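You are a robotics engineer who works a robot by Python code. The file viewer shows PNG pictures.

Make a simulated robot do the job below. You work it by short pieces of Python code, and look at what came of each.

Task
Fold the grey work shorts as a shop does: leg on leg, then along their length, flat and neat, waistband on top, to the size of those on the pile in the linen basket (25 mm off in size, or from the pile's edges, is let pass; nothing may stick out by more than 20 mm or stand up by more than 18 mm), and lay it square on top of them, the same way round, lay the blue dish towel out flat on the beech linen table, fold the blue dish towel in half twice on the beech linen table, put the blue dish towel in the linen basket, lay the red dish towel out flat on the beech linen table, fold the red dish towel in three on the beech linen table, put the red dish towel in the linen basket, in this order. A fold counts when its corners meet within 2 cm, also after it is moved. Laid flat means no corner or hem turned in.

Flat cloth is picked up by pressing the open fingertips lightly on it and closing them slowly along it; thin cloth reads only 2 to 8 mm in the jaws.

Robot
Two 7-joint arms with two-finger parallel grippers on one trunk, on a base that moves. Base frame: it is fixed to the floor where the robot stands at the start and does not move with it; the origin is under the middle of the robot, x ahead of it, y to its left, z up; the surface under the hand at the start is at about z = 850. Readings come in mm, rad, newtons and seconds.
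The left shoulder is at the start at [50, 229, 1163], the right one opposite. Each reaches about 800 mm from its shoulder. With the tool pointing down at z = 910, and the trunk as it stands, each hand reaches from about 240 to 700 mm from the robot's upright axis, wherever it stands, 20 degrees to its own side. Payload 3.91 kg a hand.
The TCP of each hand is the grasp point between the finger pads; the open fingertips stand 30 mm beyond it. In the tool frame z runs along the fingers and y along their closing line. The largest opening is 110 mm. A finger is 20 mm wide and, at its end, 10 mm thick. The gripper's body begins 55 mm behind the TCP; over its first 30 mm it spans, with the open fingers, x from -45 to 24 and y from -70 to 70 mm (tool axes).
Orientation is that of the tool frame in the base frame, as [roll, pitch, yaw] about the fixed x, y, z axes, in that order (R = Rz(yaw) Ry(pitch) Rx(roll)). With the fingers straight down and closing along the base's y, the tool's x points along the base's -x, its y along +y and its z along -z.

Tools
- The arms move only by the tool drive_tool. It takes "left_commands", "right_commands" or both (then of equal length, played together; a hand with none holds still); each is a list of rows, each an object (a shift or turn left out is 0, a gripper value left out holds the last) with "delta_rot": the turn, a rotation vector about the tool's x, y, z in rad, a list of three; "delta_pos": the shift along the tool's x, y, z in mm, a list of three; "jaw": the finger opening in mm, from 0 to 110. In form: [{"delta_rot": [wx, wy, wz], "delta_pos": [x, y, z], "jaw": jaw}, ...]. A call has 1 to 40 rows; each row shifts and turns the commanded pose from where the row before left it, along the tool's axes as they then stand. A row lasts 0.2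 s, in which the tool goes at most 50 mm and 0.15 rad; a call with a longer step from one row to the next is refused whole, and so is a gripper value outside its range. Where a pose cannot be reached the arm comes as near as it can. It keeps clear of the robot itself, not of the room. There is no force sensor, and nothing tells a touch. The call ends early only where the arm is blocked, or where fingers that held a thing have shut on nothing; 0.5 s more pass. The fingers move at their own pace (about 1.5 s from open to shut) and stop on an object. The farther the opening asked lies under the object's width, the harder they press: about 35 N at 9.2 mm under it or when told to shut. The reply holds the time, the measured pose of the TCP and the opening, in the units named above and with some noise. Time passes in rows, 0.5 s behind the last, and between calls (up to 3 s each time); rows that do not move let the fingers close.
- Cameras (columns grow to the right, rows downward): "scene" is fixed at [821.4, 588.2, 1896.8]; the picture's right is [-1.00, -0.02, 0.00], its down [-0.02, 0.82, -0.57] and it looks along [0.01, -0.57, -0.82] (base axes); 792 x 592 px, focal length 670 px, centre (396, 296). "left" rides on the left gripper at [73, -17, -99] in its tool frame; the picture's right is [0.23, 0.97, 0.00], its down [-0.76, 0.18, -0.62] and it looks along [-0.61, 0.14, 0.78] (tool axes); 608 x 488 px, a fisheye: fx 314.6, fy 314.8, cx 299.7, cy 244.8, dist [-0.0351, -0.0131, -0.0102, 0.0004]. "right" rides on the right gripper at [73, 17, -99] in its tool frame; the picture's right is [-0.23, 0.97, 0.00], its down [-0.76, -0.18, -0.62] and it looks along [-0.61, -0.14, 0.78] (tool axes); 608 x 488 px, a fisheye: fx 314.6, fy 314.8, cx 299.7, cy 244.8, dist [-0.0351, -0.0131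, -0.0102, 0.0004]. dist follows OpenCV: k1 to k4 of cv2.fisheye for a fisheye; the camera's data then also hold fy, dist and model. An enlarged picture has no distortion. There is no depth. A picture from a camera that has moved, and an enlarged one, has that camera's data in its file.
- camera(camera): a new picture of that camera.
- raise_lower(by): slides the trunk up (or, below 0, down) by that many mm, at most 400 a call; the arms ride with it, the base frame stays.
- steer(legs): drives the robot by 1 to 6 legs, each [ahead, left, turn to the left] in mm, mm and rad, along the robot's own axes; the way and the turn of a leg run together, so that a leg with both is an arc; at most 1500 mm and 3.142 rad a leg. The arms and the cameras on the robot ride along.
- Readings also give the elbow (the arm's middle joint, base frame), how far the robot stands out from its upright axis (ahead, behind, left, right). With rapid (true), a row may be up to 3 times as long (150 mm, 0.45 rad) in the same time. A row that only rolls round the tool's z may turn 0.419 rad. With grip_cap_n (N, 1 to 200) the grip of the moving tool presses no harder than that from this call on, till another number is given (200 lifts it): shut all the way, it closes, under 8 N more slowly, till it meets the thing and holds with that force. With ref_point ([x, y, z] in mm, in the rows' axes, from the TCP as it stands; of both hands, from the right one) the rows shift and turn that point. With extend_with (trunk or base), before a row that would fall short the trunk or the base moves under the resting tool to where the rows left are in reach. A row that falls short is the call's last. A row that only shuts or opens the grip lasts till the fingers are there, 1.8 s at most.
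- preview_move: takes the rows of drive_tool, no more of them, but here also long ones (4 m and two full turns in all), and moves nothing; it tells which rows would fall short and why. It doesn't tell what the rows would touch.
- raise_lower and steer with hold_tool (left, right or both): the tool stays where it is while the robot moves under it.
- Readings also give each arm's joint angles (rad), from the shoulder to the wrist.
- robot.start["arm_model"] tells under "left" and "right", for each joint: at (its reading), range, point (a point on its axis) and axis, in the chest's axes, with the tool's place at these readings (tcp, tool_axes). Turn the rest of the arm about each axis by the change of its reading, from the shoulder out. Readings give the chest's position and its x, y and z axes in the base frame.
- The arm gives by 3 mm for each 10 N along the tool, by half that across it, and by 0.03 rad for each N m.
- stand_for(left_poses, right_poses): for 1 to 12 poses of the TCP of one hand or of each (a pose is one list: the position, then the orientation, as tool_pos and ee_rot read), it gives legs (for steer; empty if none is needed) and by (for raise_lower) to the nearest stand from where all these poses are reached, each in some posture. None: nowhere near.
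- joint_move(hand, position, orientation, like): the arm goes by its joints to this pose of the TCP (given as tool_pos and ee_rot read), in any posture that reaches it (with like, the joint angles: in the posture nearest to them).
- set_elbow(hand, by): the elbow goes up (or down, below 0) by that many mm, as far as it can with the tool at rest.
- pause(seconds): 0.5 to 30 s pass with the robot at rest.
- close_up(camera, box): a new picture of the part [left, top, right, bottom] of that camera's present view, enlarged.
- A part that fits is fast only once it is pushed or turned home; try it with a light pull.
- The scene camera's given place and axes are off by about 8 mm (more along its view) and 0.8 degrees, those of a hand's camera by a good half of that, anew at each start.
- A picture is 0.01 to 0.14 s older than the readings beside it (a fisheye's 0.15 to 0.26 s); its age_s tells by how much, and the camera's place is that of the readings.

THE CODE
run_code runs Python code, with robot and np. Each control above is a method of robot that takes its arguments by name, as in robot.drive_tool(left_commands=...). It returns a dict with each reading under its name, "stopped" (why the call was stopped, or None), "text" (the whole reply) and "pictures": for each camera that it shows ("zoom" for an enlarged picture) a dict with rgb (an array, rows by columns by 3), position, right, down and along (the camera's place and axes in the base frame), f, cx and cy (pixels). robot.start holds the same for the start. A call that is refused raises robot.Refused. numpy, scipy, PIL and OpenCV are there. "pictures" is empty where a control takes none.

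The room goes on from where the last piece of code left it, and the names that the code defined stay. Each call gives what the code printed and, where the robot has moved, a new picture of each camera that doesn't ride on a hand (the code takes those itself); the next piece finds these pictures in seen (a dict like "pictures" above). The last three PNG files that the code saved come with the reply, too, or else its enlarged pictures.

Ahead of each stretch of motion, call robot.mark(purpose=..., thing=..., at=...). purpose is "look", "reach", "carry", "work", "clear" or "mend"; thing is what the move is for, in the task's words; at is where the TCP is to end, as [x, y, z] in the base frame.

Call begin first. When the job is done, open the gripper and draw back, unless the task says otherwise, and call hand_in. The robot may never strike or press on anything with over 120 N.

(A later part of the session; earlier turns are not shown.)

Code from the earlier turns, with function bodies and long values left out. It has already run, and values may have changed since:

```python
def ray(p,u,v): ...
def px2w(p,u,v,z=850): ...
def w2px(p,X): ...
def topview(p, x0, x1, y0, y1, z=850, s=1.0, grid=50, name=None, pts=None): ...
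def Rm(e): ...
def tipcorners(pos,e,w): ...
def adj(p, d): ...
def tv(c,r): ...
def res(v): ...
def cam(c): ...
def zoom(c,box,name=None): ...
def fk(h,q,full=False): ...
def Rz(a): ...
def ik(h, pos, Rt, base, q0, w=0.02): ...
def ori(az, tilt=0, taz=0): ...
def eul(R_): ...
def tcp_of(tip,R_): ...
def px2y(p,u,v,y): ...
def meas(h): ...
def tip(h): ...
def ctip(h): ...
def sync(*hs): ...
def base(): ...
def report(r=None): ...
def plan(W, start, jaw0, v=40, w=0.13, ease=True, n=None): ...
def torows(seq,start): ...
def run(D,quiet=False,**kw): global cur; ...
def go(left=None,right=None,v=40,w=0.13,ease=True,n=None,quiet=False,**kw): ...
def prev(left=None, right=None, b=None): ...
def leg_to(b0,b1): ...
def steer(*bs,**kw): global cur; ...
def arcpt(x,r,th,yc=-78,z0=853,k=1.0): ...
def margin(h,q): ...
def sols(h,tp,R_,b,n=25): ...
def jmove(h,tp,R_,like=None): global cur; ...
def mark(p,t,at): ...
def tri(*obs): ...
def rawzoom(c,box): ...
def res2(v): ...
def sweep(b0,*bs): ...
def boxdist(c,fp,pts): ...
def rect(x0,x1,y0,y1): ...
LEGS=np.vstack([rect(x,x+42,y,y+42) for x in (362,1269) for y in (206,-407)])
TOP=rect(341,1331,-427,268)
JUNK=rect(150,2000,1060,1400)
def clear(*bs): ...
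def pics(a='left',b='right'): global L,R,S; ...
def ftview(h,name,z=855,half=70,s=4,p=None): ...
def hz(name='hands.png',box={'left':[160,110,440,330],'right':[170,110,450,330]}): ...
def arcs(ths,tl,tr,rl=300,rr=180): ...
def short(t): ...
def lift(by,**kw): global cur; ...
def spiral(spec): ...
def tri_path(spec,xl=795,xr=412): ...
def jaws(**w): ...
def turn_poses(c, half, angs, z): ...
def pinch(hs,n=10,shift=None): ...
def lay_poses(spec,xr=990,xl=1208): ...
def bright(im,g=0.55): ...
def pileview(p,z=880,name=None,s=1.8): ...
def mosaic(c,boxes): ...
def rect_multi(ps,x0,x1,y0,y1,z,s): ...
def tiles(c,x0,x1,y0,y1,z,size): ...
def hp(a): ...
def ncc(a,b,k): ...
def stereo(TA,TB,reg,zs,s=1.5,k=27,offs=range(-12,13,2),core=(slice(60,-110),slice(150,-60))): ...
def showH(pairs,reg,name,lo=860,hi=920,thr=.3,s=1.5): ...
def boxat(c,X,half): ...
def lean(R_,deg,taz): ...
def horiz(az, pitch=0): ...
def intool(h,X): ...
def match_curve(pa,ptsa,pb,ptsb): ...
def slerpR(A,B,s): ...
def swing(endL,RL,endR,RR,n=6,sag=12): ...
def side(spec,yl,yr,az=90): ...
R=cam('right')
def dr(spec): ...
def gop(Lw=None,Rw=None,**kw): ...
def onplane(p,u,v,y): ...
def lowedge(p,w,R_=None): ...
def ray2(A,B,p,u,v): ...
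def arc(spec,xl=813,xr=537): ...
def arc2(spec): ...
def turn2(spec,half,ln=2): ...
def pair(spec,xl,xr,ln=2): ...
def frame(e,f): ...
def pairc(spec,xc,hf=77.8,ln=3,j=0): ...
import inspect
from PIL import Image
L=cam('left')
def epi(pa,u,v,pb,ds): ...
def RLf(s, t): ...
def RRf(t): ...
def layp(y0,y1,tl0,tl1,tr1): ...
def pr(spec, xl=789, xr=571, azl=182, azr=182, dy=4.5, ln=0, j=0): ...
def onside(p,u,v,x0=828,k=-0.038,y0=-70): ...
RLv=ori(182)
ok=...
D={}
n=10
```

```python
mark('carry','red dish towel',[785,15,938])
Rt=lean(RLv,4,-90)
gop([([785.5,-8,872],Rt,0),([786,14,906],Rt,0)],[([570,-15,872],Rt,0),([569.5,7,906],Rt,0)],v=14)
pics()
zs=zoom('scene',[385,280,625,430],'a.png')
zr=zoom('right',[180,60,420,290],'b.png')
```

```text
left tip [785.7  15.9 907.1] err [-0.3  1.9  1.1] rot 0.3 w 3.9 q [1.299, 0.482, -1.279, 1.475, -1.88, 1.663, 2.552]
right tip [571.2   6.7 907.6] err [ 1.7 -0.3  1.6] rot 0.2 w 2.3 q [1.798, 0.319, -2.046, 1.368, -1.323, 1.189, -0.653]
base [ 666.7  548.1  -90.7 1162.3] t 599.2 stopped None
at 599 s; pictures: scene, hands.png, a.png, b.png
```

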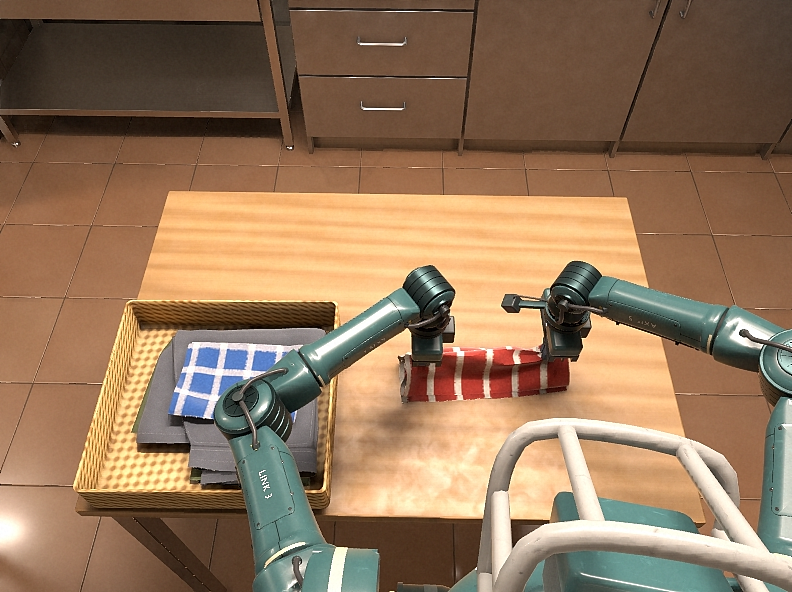

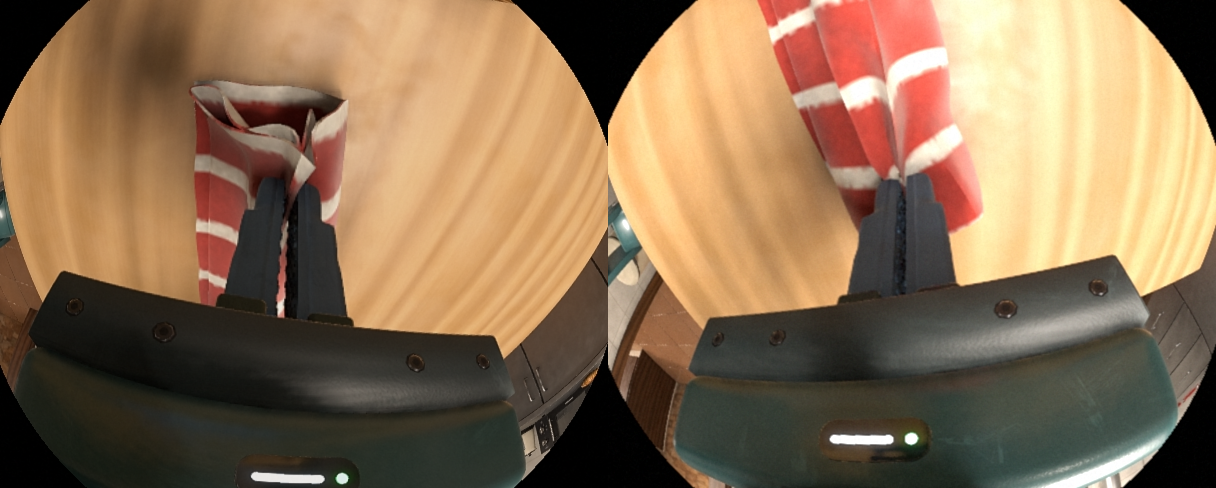

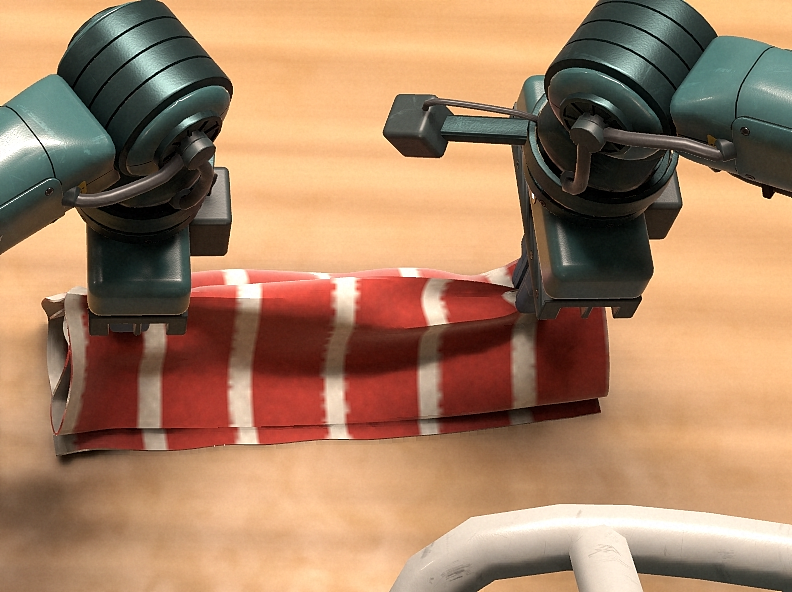

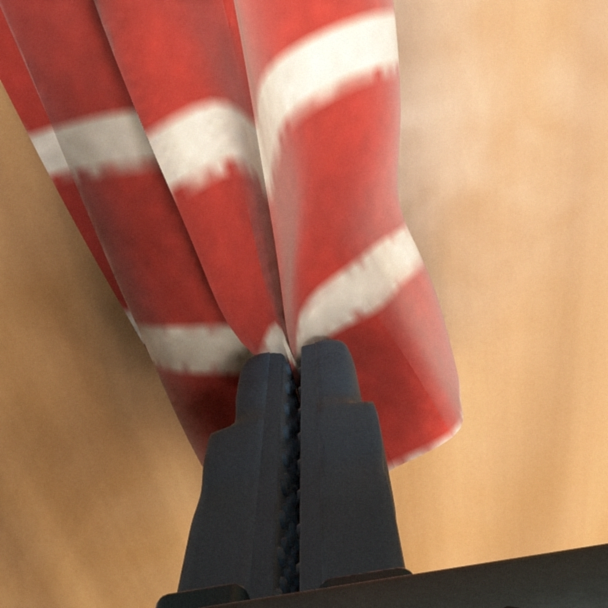

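```python
zl=zoom('left',[175,55,365,215],'a.png')
zs2=zoom('scene',[385,340,465,415],'b.png')
print('hem L',px2w(zs,57,457,856).round(0),px2w(zs,200,447,853).round(0),'hem R',px2w(zs,520,422,853).round(0),px2w(zs,600,411,853).round(0))
print(px2w(L,190,88,856).round(0),px2w(L,196,165,853).round(0),px2w(R,186,97,853).round(0),px2w(R,170,30,853).round(0))
```

```text
hem L [818.  75. 856.] [743.  67. 853.] hem R [573.  49. 853.] [530.  42. 853.]
[818.  77. 856.] [768.  68. 853.] [624.  62. 853.] [670.  60. 853.]
at 599 s; pictures: a.png, b.png
```

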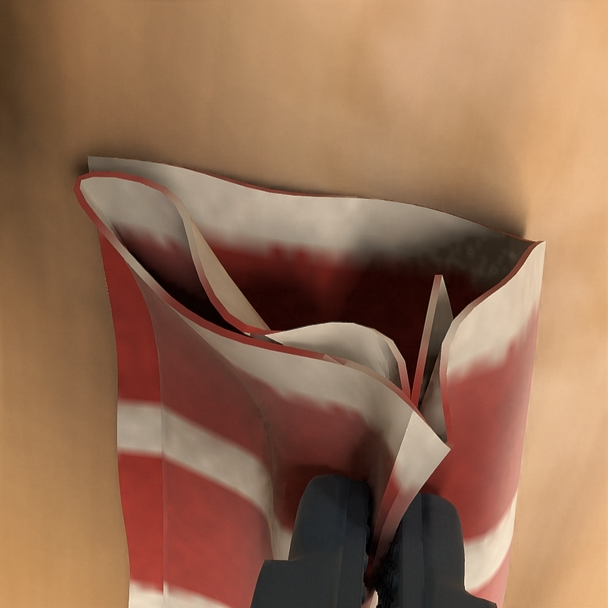

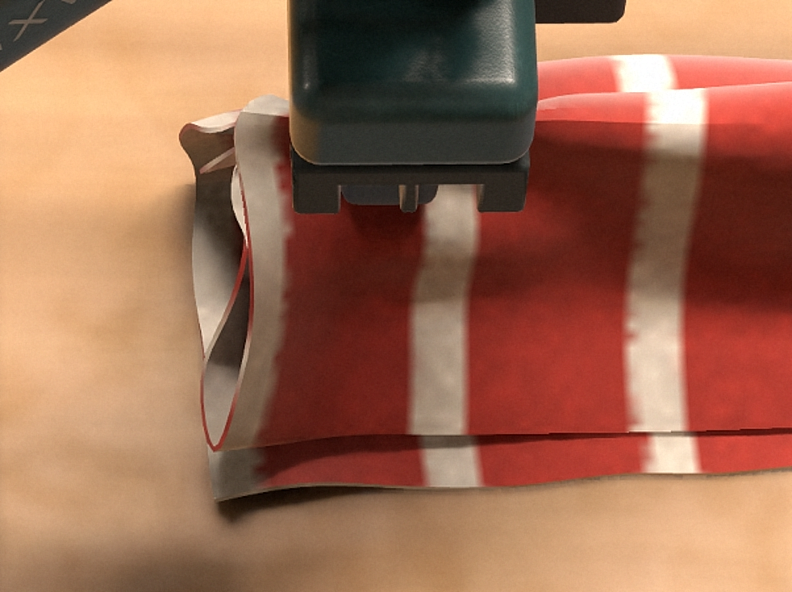

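```python
print(JUNK,LEGS,TOP)
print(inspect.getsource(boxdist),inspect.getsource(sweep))
for y in (650,700,750,800,850,900): print(y,clear((667,y,-90.4)),clear((667,y,-90.4),(1106,605,-90.4)))
def prE(y,z,t,yaw=0,xl=790,xr=565,azl=180,azr=180,j=50):
    return [([xl,y,z],Rz(-yaw)@lean(ori(azl),t,-90),j)],[([xr,y,z],Rz(yaw)@lean(ori(azr),t,-90),j)]
for by in (700,760,820):
  for t in (55,65,75):
    for yaw in (0,25):
        Lw,Rw=prE(276,856,t,yaw)
        print(by,t,yaw,short(prev(Lw,Rw,b=[667,by,-90.4]))[:230])
```

```text
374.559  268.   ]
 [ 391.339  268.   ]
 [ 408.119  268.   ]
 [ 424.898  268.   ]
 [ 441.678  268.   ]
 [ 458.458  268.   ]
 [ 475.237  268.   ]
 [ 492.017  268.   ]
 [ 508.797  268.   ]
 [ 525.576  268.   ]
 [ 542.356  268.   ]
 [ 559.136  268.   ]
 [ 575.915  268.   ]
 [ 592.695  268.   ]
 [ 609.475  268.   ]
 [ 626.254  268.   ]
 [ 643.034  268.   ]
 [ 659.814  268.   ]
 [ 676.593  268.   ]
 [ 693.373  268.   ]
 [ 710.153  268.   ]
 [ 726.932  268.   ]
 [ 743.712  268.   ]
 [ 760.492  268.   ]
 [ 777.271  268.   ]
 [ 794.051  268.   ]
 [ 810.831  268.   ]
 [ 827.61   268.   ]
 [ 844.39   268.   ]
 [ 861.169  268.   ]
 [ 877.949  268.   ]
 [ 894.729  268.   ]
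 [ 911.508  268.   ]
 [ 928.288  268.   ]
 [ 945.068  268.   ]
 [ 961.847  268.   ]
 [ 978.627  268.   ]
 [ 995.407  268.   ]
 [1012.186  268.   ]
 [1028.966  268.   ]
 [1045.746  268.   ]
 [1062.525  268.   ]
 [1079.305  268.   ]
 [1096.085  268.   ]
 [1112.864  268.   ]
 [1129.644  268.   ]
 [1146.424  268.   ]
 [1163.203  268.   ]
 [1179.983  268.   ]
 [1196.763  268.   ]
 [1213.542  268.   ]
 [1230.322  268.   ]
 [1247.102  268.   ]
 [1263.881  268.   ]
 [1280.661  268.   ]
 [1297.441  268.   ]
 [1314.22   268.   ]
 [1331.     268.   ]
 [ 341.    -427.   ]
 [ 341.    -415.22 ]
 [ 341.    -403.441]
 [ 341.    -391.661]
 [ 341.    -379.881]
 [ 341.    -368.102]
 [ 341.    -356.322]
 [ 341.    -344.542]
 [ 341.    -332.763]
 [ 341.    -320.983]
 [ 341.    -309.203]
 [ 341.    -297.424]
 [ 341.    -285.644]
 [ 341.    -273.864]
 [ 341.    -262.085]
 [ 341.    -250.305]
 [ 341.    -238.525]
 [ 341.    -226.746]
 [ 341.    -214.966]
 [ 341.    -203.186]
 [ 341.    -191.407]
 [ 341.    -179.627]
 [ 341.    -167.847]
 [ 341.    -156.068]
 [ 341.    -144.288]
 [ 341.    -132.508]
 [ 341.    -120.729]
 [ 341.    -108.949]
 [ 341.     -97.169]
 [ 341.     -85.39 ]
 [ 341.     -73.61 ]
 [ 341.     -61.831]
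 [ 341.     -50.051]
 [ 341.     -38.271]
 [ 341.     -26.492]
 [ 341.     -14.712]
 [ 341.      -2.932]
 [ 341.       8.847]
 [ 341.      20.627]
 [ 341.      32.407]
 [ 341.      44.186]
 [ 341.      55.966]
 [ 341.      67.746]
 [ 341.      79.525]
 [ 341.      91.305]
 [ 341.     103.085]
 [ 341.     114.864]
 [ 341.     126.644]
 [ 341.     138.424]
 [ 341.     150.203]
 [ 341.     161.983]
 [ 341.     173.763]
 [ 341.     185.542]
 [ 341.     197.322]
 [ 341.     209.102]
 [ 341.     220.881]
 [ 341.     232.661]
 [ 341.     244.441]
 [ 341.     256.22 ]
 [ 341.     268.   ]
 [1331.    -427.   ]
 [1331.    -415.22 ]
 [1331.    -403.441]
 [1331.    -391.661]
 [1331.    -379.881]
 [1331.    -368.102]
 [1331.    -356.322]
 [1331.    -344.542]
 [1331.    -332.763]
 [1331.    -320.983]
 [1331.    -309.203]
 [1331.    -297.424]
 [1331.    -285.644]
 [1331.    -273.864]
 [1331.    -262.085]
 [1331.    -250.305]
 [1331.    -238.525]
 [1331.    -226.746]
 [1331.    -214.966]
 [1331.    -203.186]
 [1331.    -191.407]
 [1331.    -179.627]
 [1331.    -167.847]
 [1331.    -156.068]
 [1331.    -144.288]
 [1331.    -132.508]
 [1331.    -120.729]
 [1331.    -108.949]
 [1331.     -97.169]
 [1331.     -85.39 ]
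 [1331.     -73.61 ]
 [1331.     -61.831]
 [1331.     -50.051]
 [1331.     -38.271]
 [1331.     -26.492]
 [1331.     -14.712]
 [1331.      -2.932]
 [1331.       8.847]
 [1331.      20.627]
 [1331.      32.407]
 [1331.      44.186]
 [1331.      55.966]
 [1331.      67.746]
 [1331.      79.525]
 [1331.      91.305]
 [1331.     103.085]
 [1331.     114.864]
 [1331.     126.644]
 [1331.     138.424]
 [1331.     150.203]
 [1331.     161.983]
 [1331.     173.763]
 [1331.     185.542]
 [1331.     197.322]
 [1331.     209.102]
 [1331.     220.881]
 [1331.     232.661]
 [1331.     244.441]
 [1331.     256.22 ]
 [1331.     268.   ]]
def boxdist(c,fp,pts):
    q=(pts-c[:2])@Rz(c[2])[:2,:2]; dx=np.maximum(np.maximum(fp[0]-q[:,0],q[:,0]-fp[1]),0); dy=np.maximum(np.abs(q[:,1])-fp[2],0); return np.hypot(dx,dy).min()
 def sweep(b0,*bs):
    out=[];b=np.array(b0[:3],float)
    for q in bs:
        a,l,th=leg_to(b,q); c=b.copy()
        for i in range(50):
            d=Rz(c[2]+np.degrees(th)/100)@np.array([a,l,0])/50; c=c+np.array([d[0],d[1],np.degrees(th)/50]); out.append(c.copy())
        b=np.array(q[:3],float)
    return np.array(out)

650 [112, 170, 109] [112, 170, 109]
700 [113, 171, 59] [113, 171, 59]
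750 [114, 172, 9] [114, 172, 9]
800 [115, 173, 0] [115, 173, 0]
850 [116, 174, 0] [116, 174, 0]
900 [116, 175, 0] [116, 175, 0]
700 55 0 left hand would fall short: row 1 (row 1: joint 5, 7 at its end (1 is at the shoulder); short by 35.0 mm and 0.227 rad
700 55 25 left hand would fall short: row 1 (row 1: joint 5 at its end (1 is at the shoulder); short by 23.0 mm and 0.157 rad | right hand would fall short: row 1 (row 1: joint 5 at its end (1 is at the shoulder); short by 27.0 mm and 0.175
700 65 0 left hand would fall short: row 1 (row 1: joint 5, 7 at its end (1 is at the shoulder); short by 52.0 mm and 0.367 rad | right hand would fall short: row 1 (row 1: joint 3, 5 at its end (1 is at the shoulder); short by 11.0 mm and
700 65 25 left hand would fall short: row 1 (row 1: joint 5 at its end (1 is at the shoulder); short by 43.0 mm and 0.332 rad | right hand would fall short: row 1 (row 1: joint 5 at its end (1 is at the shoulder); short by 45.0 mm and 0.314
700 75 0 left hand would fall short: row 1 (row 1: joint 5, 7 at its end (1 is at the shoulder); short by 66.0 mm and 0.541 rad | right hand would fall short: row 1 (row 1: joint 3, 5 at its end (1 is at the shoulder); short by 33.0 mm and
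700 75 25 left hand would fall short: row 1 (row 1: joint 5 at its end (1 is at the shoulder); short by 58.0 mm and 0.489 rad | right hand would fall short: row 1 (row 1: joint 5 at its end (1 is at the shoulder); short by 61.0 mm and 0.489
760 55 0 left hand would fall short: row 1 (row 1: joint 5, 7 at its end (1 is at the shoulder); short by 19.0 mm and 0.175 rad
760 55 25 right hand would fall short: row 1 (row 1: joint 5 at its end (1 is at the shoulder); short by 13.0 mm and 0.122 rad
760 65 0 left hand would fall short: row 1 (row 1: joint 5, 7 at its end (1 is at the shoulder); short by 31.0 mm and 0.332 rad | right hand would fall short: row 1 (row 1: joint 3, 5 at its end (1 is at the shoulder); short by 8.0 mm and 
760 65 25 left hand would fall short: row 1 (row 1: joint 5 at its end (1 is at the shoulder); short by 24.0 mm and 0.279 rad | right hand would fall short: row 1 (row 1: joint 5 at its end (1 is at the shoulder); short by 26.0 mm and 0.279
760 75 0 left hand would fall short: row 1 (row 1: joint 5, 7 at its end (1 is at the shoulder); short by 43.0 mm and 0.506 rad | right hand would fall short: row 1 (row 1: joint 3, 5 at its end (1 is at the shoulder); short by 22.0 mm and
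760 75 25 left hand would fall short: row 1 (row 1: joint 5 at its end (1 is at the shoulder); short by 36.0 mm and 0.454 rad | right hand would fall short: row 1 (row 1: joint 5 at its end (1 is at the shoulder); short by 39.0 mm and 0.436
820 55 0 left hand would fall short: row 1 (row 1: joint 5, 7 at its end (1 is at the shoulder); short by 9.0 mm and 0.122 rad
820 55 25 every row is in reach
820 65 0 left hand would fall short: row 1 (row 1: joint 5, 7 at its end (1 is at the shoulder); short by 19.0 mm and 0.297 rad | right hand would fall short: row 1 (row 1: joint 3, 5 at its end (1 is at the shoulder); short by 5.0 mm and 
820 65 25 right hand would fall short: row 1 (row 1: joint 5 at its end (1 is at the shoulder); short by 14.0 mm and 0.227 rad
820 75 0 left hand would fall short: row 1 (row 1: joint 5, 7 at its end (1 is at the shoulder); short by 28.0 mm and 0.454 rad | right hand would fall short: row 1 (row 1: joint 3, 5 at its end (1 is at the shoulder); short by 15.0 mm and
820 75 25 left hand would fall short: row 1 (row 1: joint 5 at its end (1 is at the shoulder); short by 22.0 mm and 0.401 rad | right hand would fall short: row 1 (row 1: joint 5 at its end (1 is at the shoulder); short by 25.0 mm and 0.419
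at 599 s; pictures: scene
```

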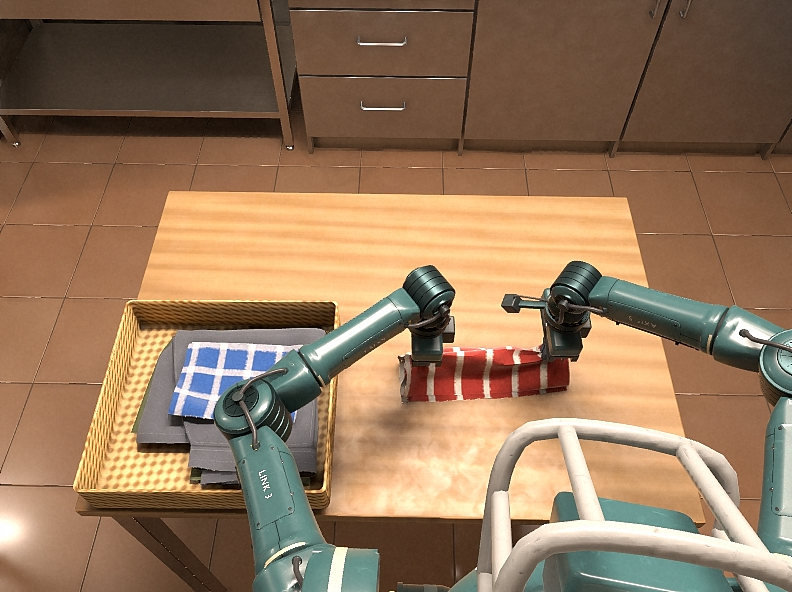

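```python
mark('mend','red dish towel',[786,-25,920])
Rt=lean(RLv,2,-90)
gop([([786,2,898],Rt,0),([786,0,880],Rt,0),([785.5,1.5,865],Rt,0),([785.5,2,857],Rt,0)],[([569.5,-9,898],Rt,0),([570,-11,880],Rt,0),([570,-10,865],Rt,0),([570,-10,856],Rt,0)],v=12)
Lp=cam('left'); Image.fromarray(Lp['rgb']).save('b.png')
D={}
n=8
for h in ('left','right'):
    p=ctip(h); D[h]=[]
    for i in list(range(1,n+1))+[n]:
        s=i/n; R_=lean(RLv,2-0.5*s,-90); D[h].append((tcp_of(p+[0,-29*s,0],R_),R_,4+58*s))
run(D)
pics()
zs=zoom('scene',[385,280,625,430],'a.png')
```

```text
left tip [784.    3.4 862.1] err [-1.5  1.4  5.1] rot 0.2 w 3.9 q [1.244, 0.428, -1.312, 1.337, -1.913, 1.59, 2.478]
right tip [571.2 -10.4 858.6] err [ 1.2 -0.4  2.6] rot 0.4 w 2.3 q [1.669, 0.253, -2.049, 1.185, -1.321, 1.166, -0.752]
base [ 666.3  549.3  -90.7 1162.5] t 600.8 stopped None
left tip [785.3 -25.4 858.2] err [-0.2  1.6  1.2] rot 0.1 w 62.1 q [1.269, 0.354, -1.314, 1.154, -1.909, 1.571, 2.379]
right tip [571.9 -39.3 858.4] err [ 1.9 -0.3  2.4] rot 0.3 w 62.3 q [1.621, 0.178, -2.019, 0.976, -1.286, 1.22, -0.876]
base [ 666.8  548.5  -90.7 1162.1] t 603.1 stopped None
at 603 s; pictures: scene, b.png, hands.png, a.png
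```

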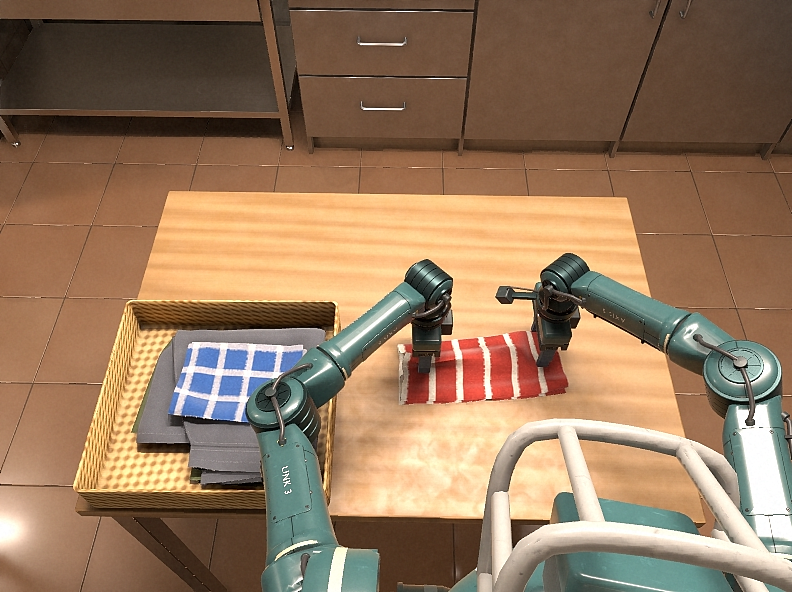

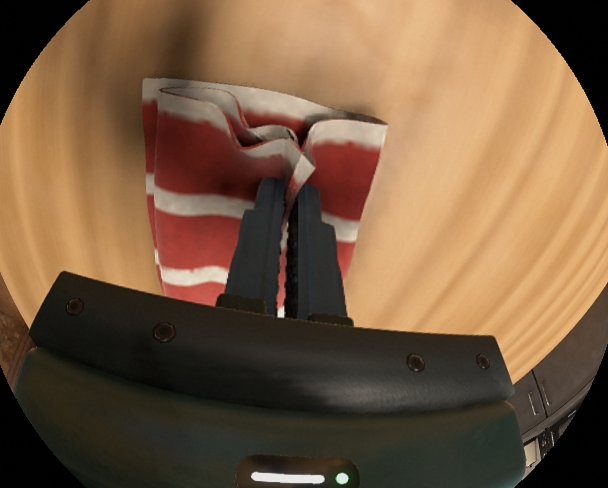

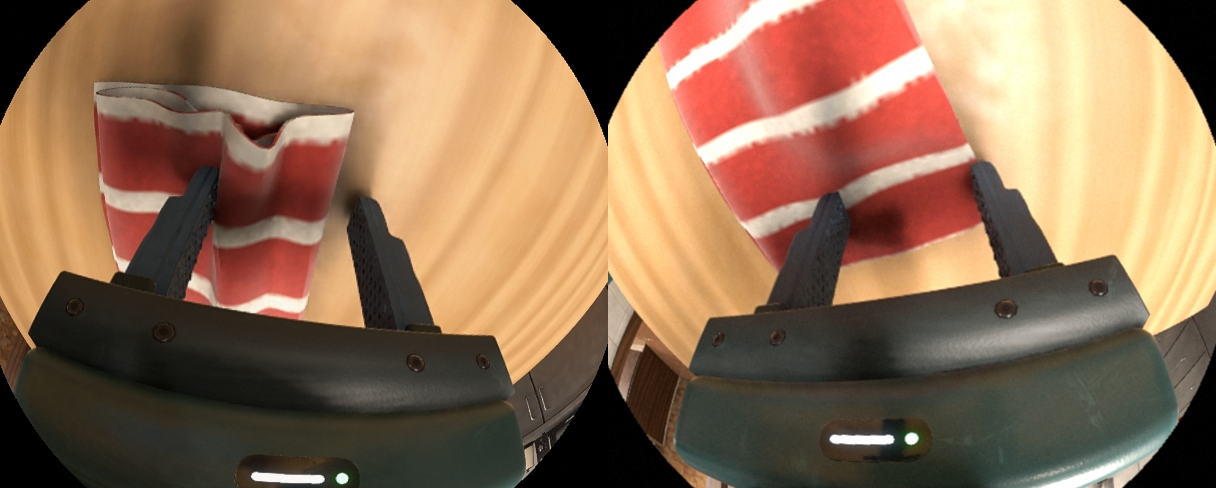

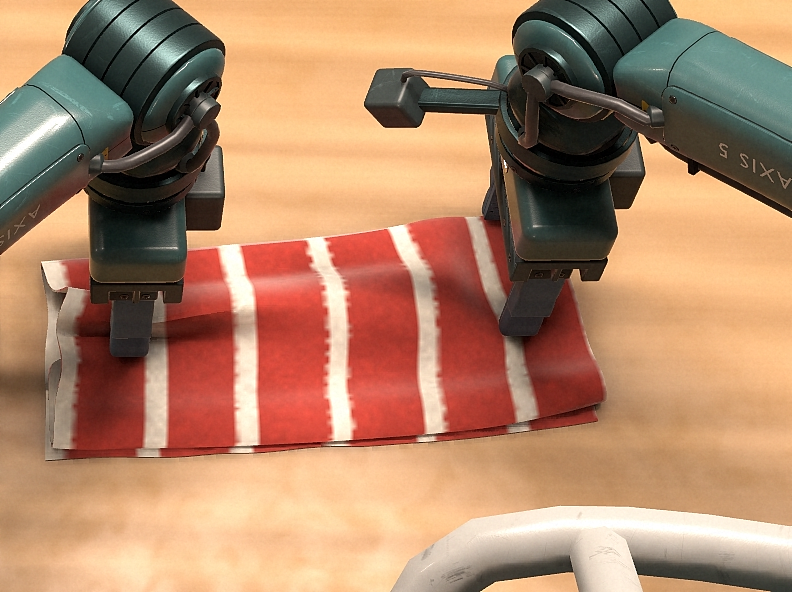

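```python
zl=zoom('left',[160,60,370,200],'a.png')
zs2=zoom('scene',[385,335,465,415],'b.png')
Image.fromarray(np.hstack([ftview('left',None,z=858,half=110,s=2.8,p=L),ftview('right',None,z=858,half=110,s=2.8,p=R)])).save('c.png')
```

```text
at 603 s; pictures: a.png, b.png, c.png
```

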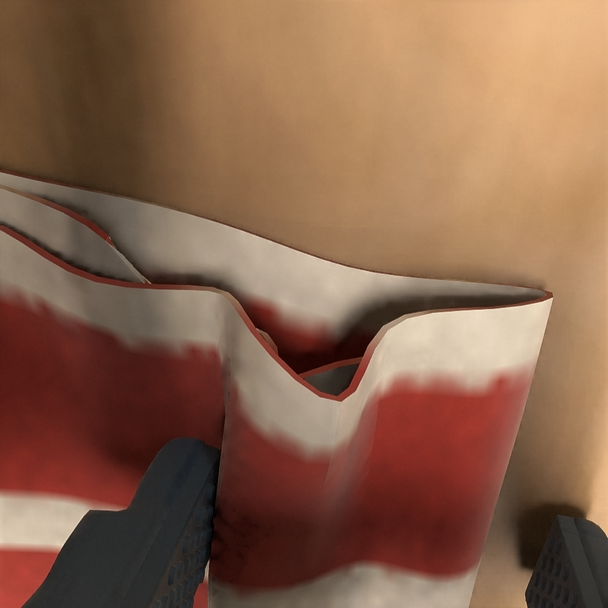

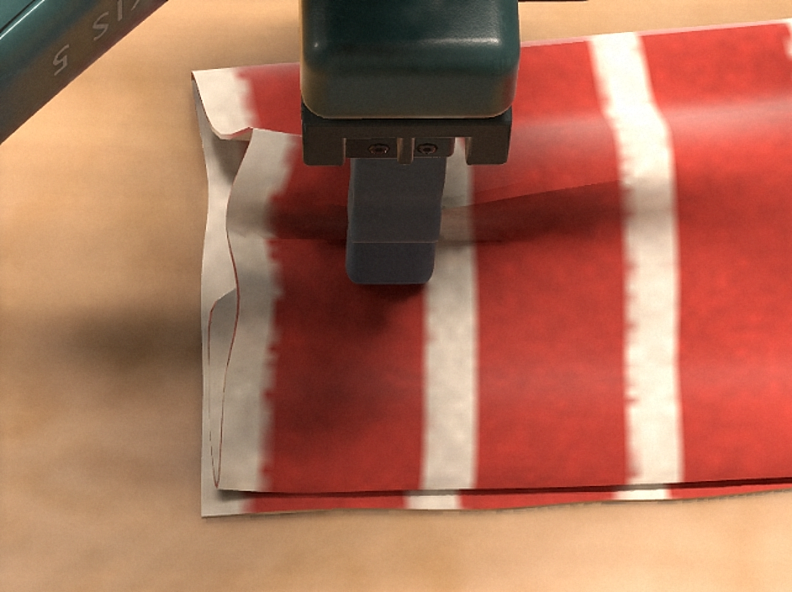

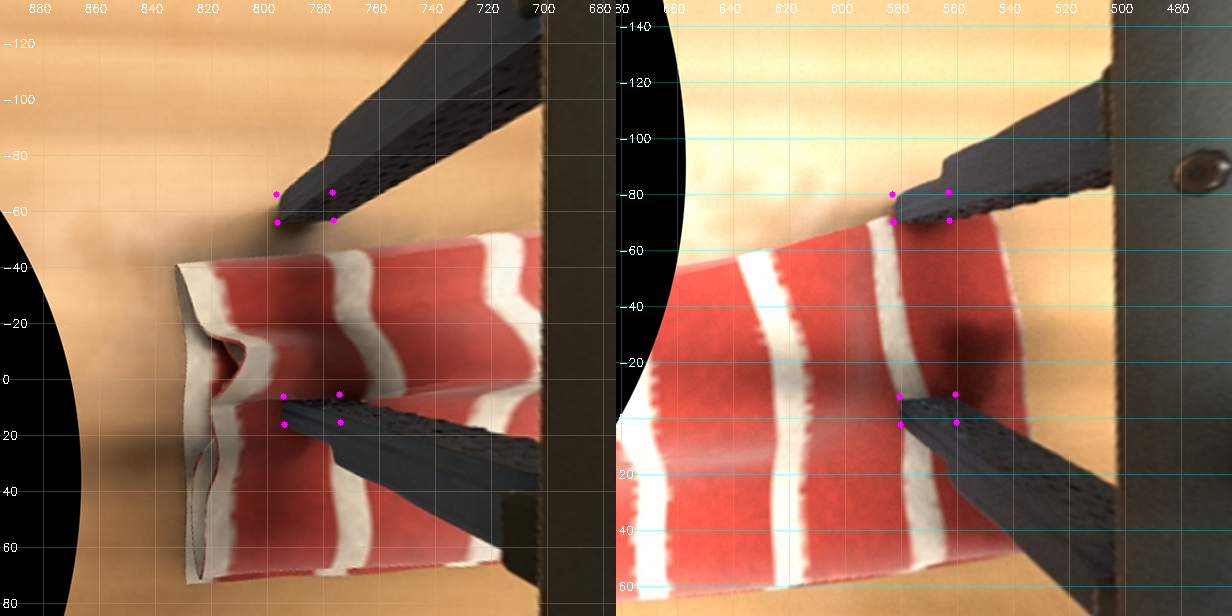

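```python
mark('mend','red dish towel',[800,-20,888])
RLv=ori(185); Rt=lean(RLv,4,-85); dn=np.array([-np.sin(np.radians(5)),np.cos(np.radians(5)),0])
Lw=[([786,-24,888],Rt,55),([798,16,890],Rt,14),([800,22,872],Rt,4),([800,22,853],Rt,4)]
Rw=[([573,-36,888],Rt,55),([625,22,890],Rt,14),([630,29,872],Rt,4),([630,29,853.5],Rt,4)]
ok=gop(Lw,Rw,v=14)
if ok:
    D={}; n=12
    for h in ('left','right'):
        p=ctip(h); D[h]=[]
        for i in list(range(1,n+1))+[n]:
            s=i/n; w_=4+(92 if h=='left' else 96)*s; D[h].append((tcp_of(p-dn*(w_-4)/2+[0,0,(w_-4)/2*np.sin(np.radians(4))],Rt),Rt,w_))
    run(D)
pics()
zs=zoom('scene',[385,280,625,430],'a.png')
```

```text
left tip [799.3  23.2 856.6] err [-0.7  1.2  3.6] rot 0.2 w 3.9 q [1.206, 0.517, -1.312, 1.489, -1.951, 1.578, 2.597]
right tip [631.4  29.1 855.8] err [1.4 0.1 2.3] rot 0.3 w 3.5 q [1.7, 0.171, -2.068, 1.339, -1.386, 1.105, -0.56]
base [ 666.9  548.8  -90.7 1164. ] t 606.4 stopped None
left tip [803.2 -20.6 858.9] err [-0.8  3.3  2.7] rot 0.8 w 96.1 q [1.25, 0.424, -1.304, 1.241, -1.93, 1.559, 2.445]
right tip [634.9 -17.9 859.4] err [0.7 1.  2.5] rot 0.5 w 99.8 q [1.634, 0.082, -2.019, 1.042, -1.325, 1.18, -0.761]
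base [ 666.9  548.9  -90.7 1164. ] t 609.3 stopped None
at 609 s; pictures: scene, hands.png, a.png
```

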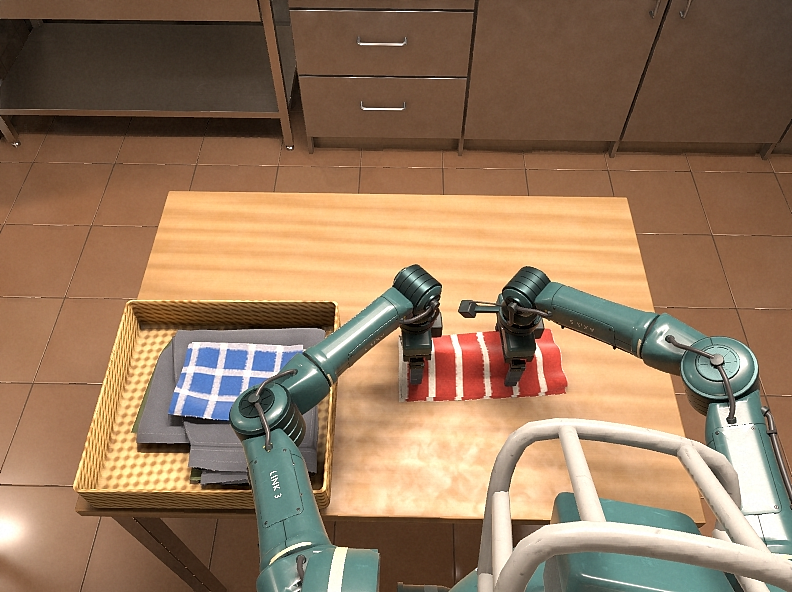

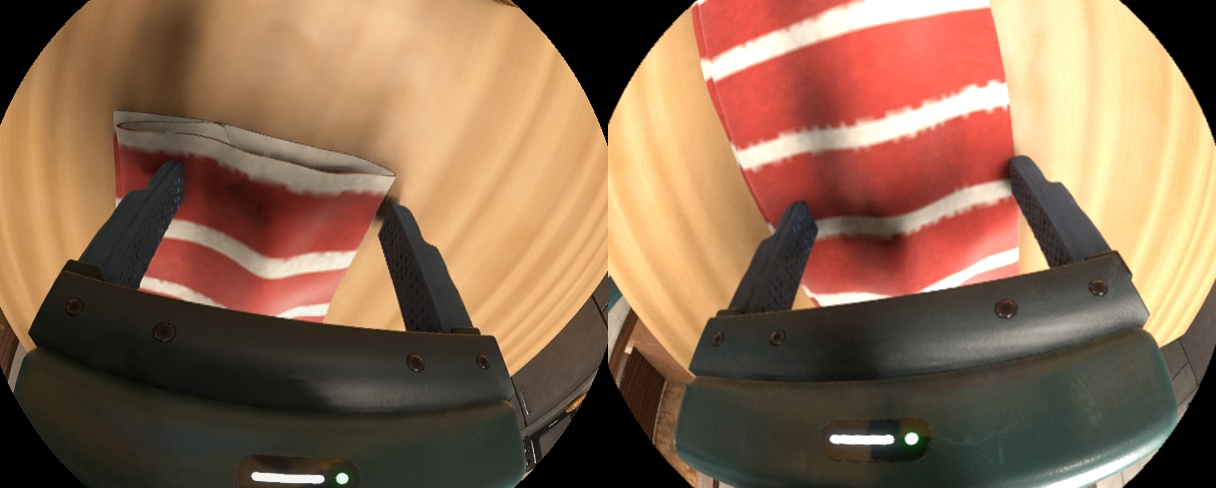

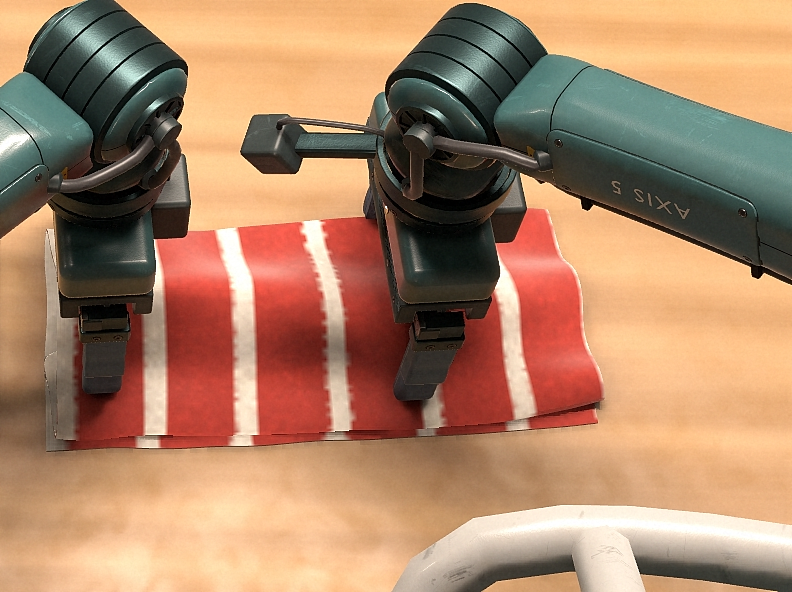

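```python
zl=zoom('left',[200,90,410,230],'a.png')
topview(zs,510,850,-100,90,z=858,s=3,grid=20,name='b.png')
Image.fromarray(np.hstack([ftview('left',None,z=858,half=110,s=2.8,p=L),ftview('right',None,z=858,half=110,s=2.8,p=R)])).save('c.png')
```

```text
at 609 s; pictures: a.png, b.png, c.png
```

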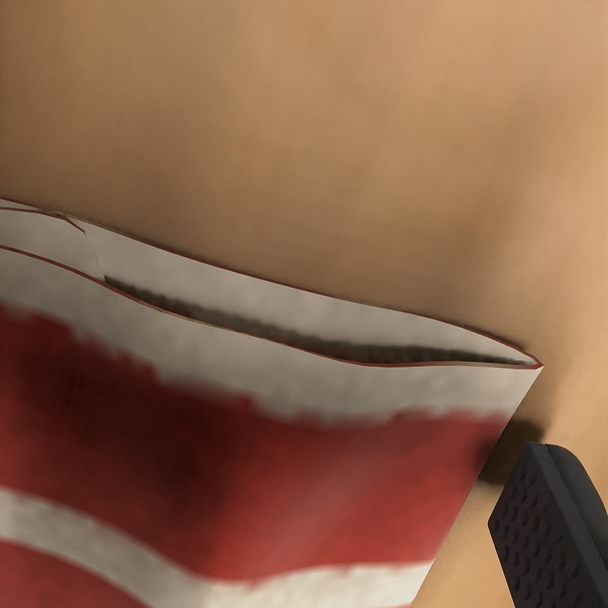

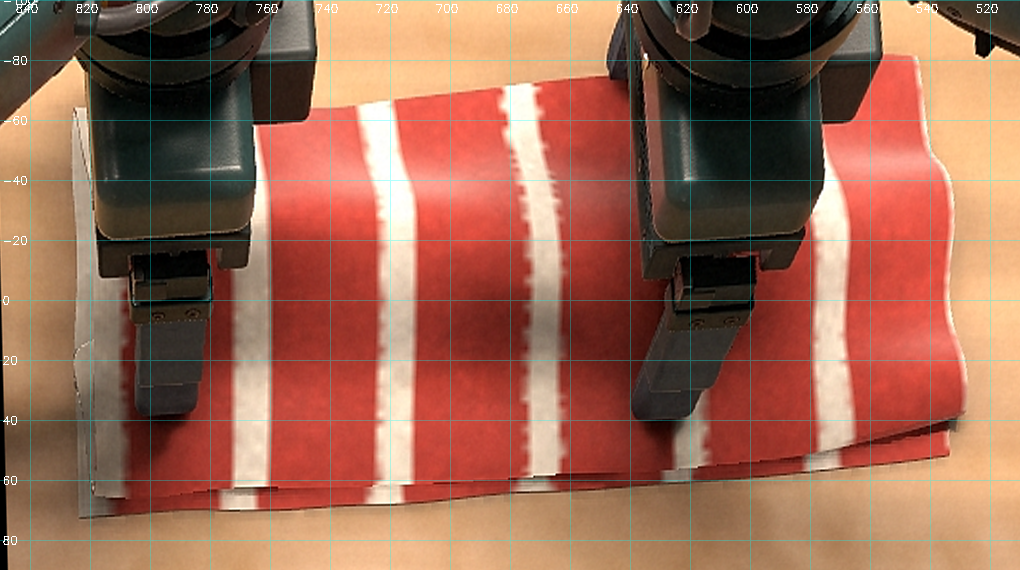

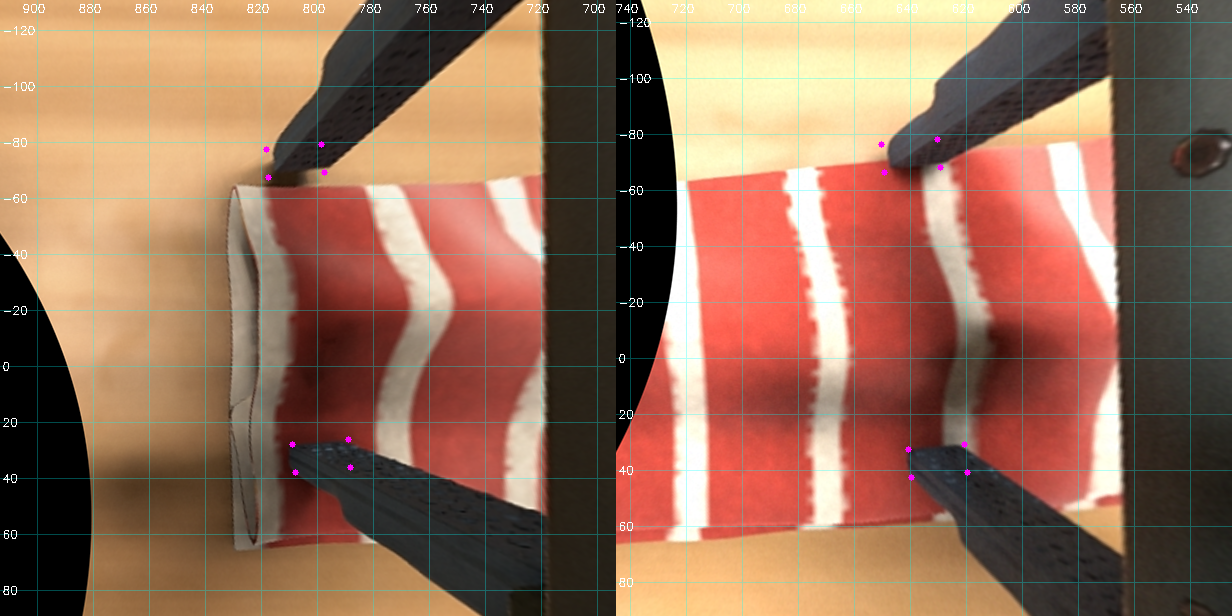

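```python
mark('look','red dish towel',[838,-25,930])
Lw=[([803,-21,885],lean(ori(185),3,-85),90),([815,-23,900],lean(ori(185),6,180),80),([824,-25,902],lean(ori(185),14,180),70),([828,-25,902],lean(ori(185),20,180),66)]
Rw=[([632,-18,888],lean(ori(190),3,-85),90),([600,-25,910],ori(245),80),([565,-32,910],lean(ori(305),6,0),70),([535,-38,902],lean(ori(365),20,0),66)]
ok=gop(Lw,Rw,v=25,w=0.145)
pics()
zs=zoom('scene',[385,280,625,430],'a.png')
```

```text
NOT RUN right hand would fall short: row 4 (row 4: joint 7 at its end (1 is at the shoulder); short by 39.0 mm and 1.082 rad
at 609 s; pictures: scene, hands.png, a.png
```

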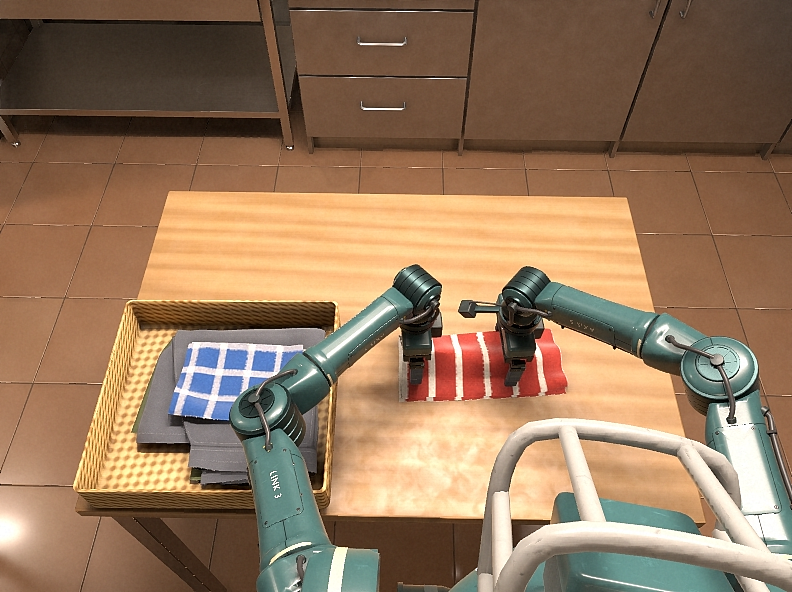

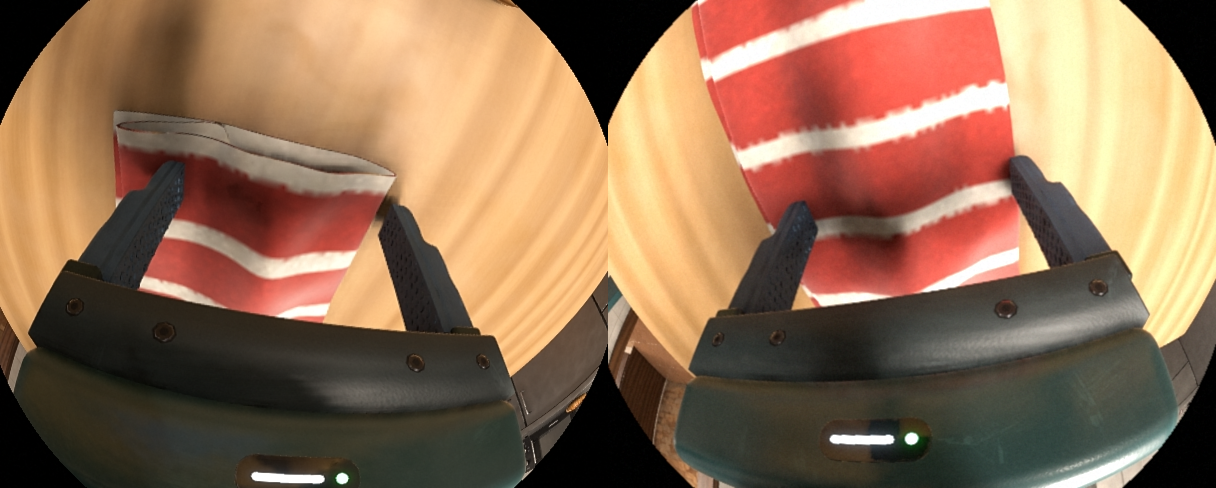

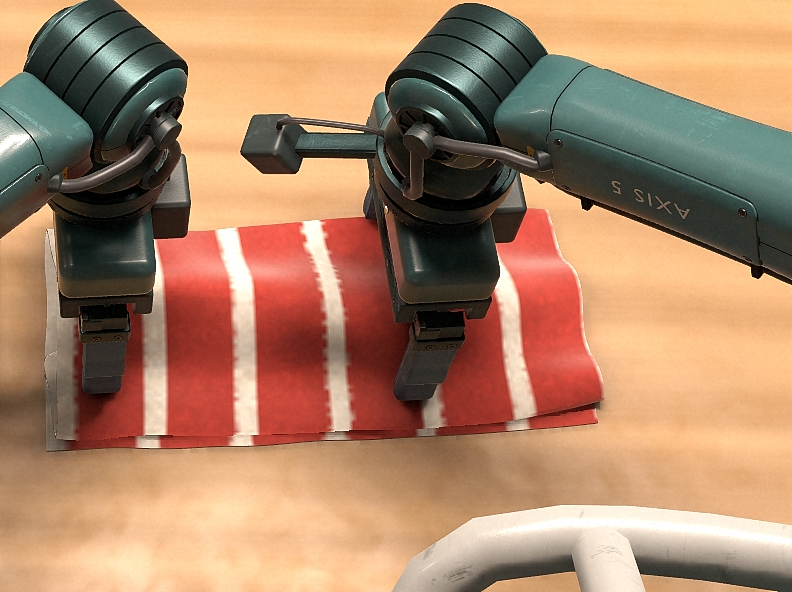

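```python
Rw=[([632,-18,888],lean(ori(180),3,-85),90),([600,-25,910],ori(125),80),([565,-32,910],lean(ori(65),6,0),70),([535,-38,902],lean(ori(5),20,0),66)]
ok=gop(Lw,Rw,v=25,w=0.145)
pics()
zs=zoom('scene',[385,280,625,430],'a.png')
```

```text
left tip [827.8 -23.3 903.1] err [-0.2  1.7  1.1] rot 0.2 w 65.8 q [1.206, 0.579, -1.098, 1.23, -1.656, 1.52, 2.238]
right tip [535.5 -38.9 902.7] err [ 0.5 -0.9  0.7] rot 0.2 w 67.2 q [1.765, 0.396, -2.173, 1.091, -0.803, 1.044, 1.883]
base [ 666.9  548.3  -90.7 1163.7] t 614.7 stopped None
at 615 s; pictures: scene, hands.png, a.png
```

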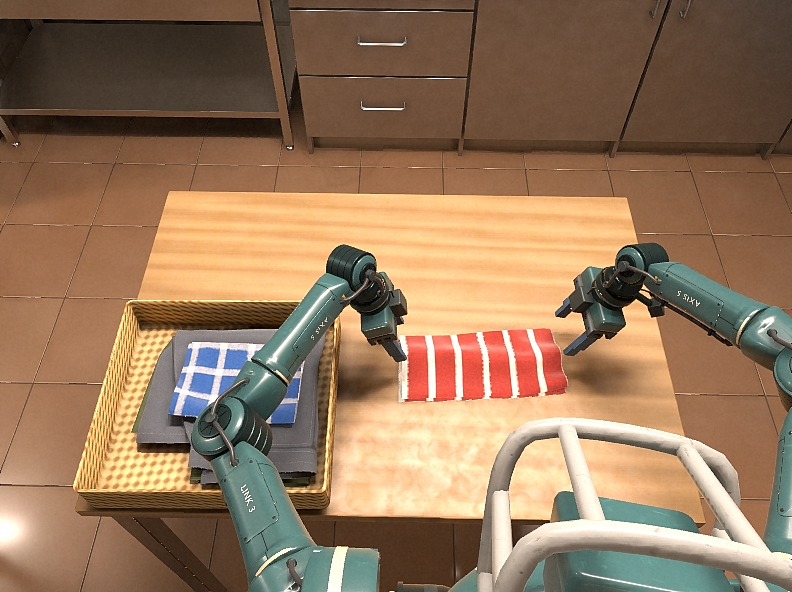

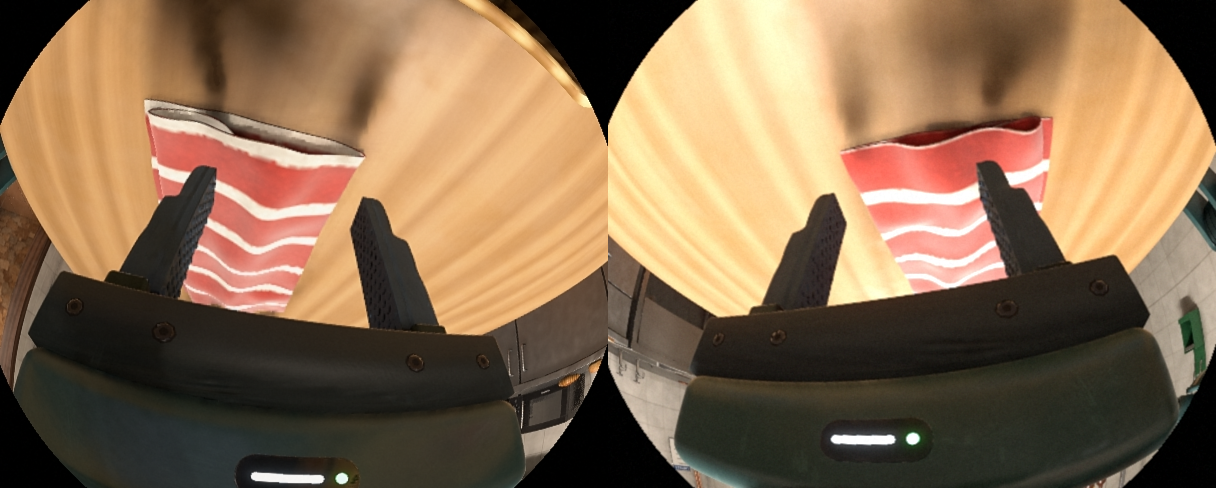

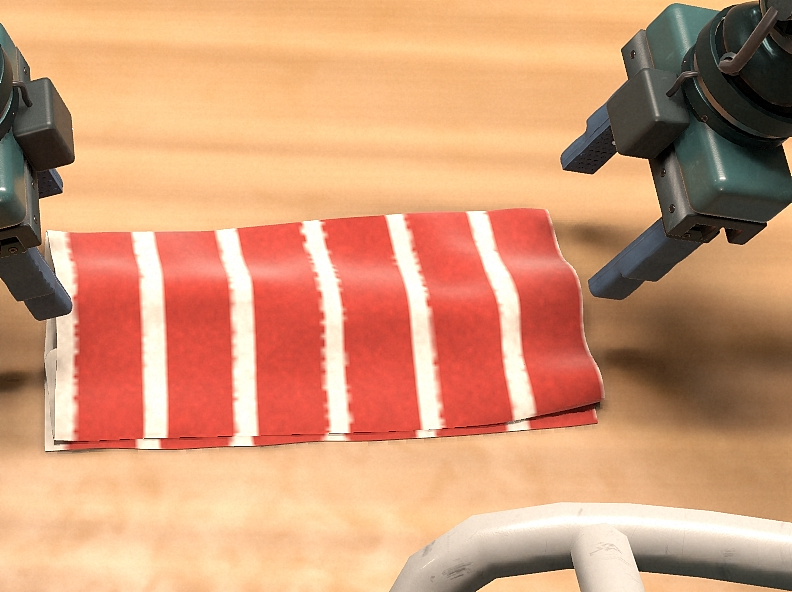

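```python
def strip(c,boxes,name,g=0.65):
    ims=[];ps=[]
    for b in boxes:
        z=zoom(c,b); ps.append(z); ims.append(np.clip((z['rgb']/255.)**g*255,0,255).astype(np.uint8))
    Image.fromarray(np.hstack(ims)).save(name); return ps
pl=strip('left',[[140,70,260,190],[255,90,375,210]],'a.png')
prr=strip('right',[[225,85,345,205],[335,70,455,190]],'b.png')
```

```text
at 615 s; pictures: a.png, b.png
```

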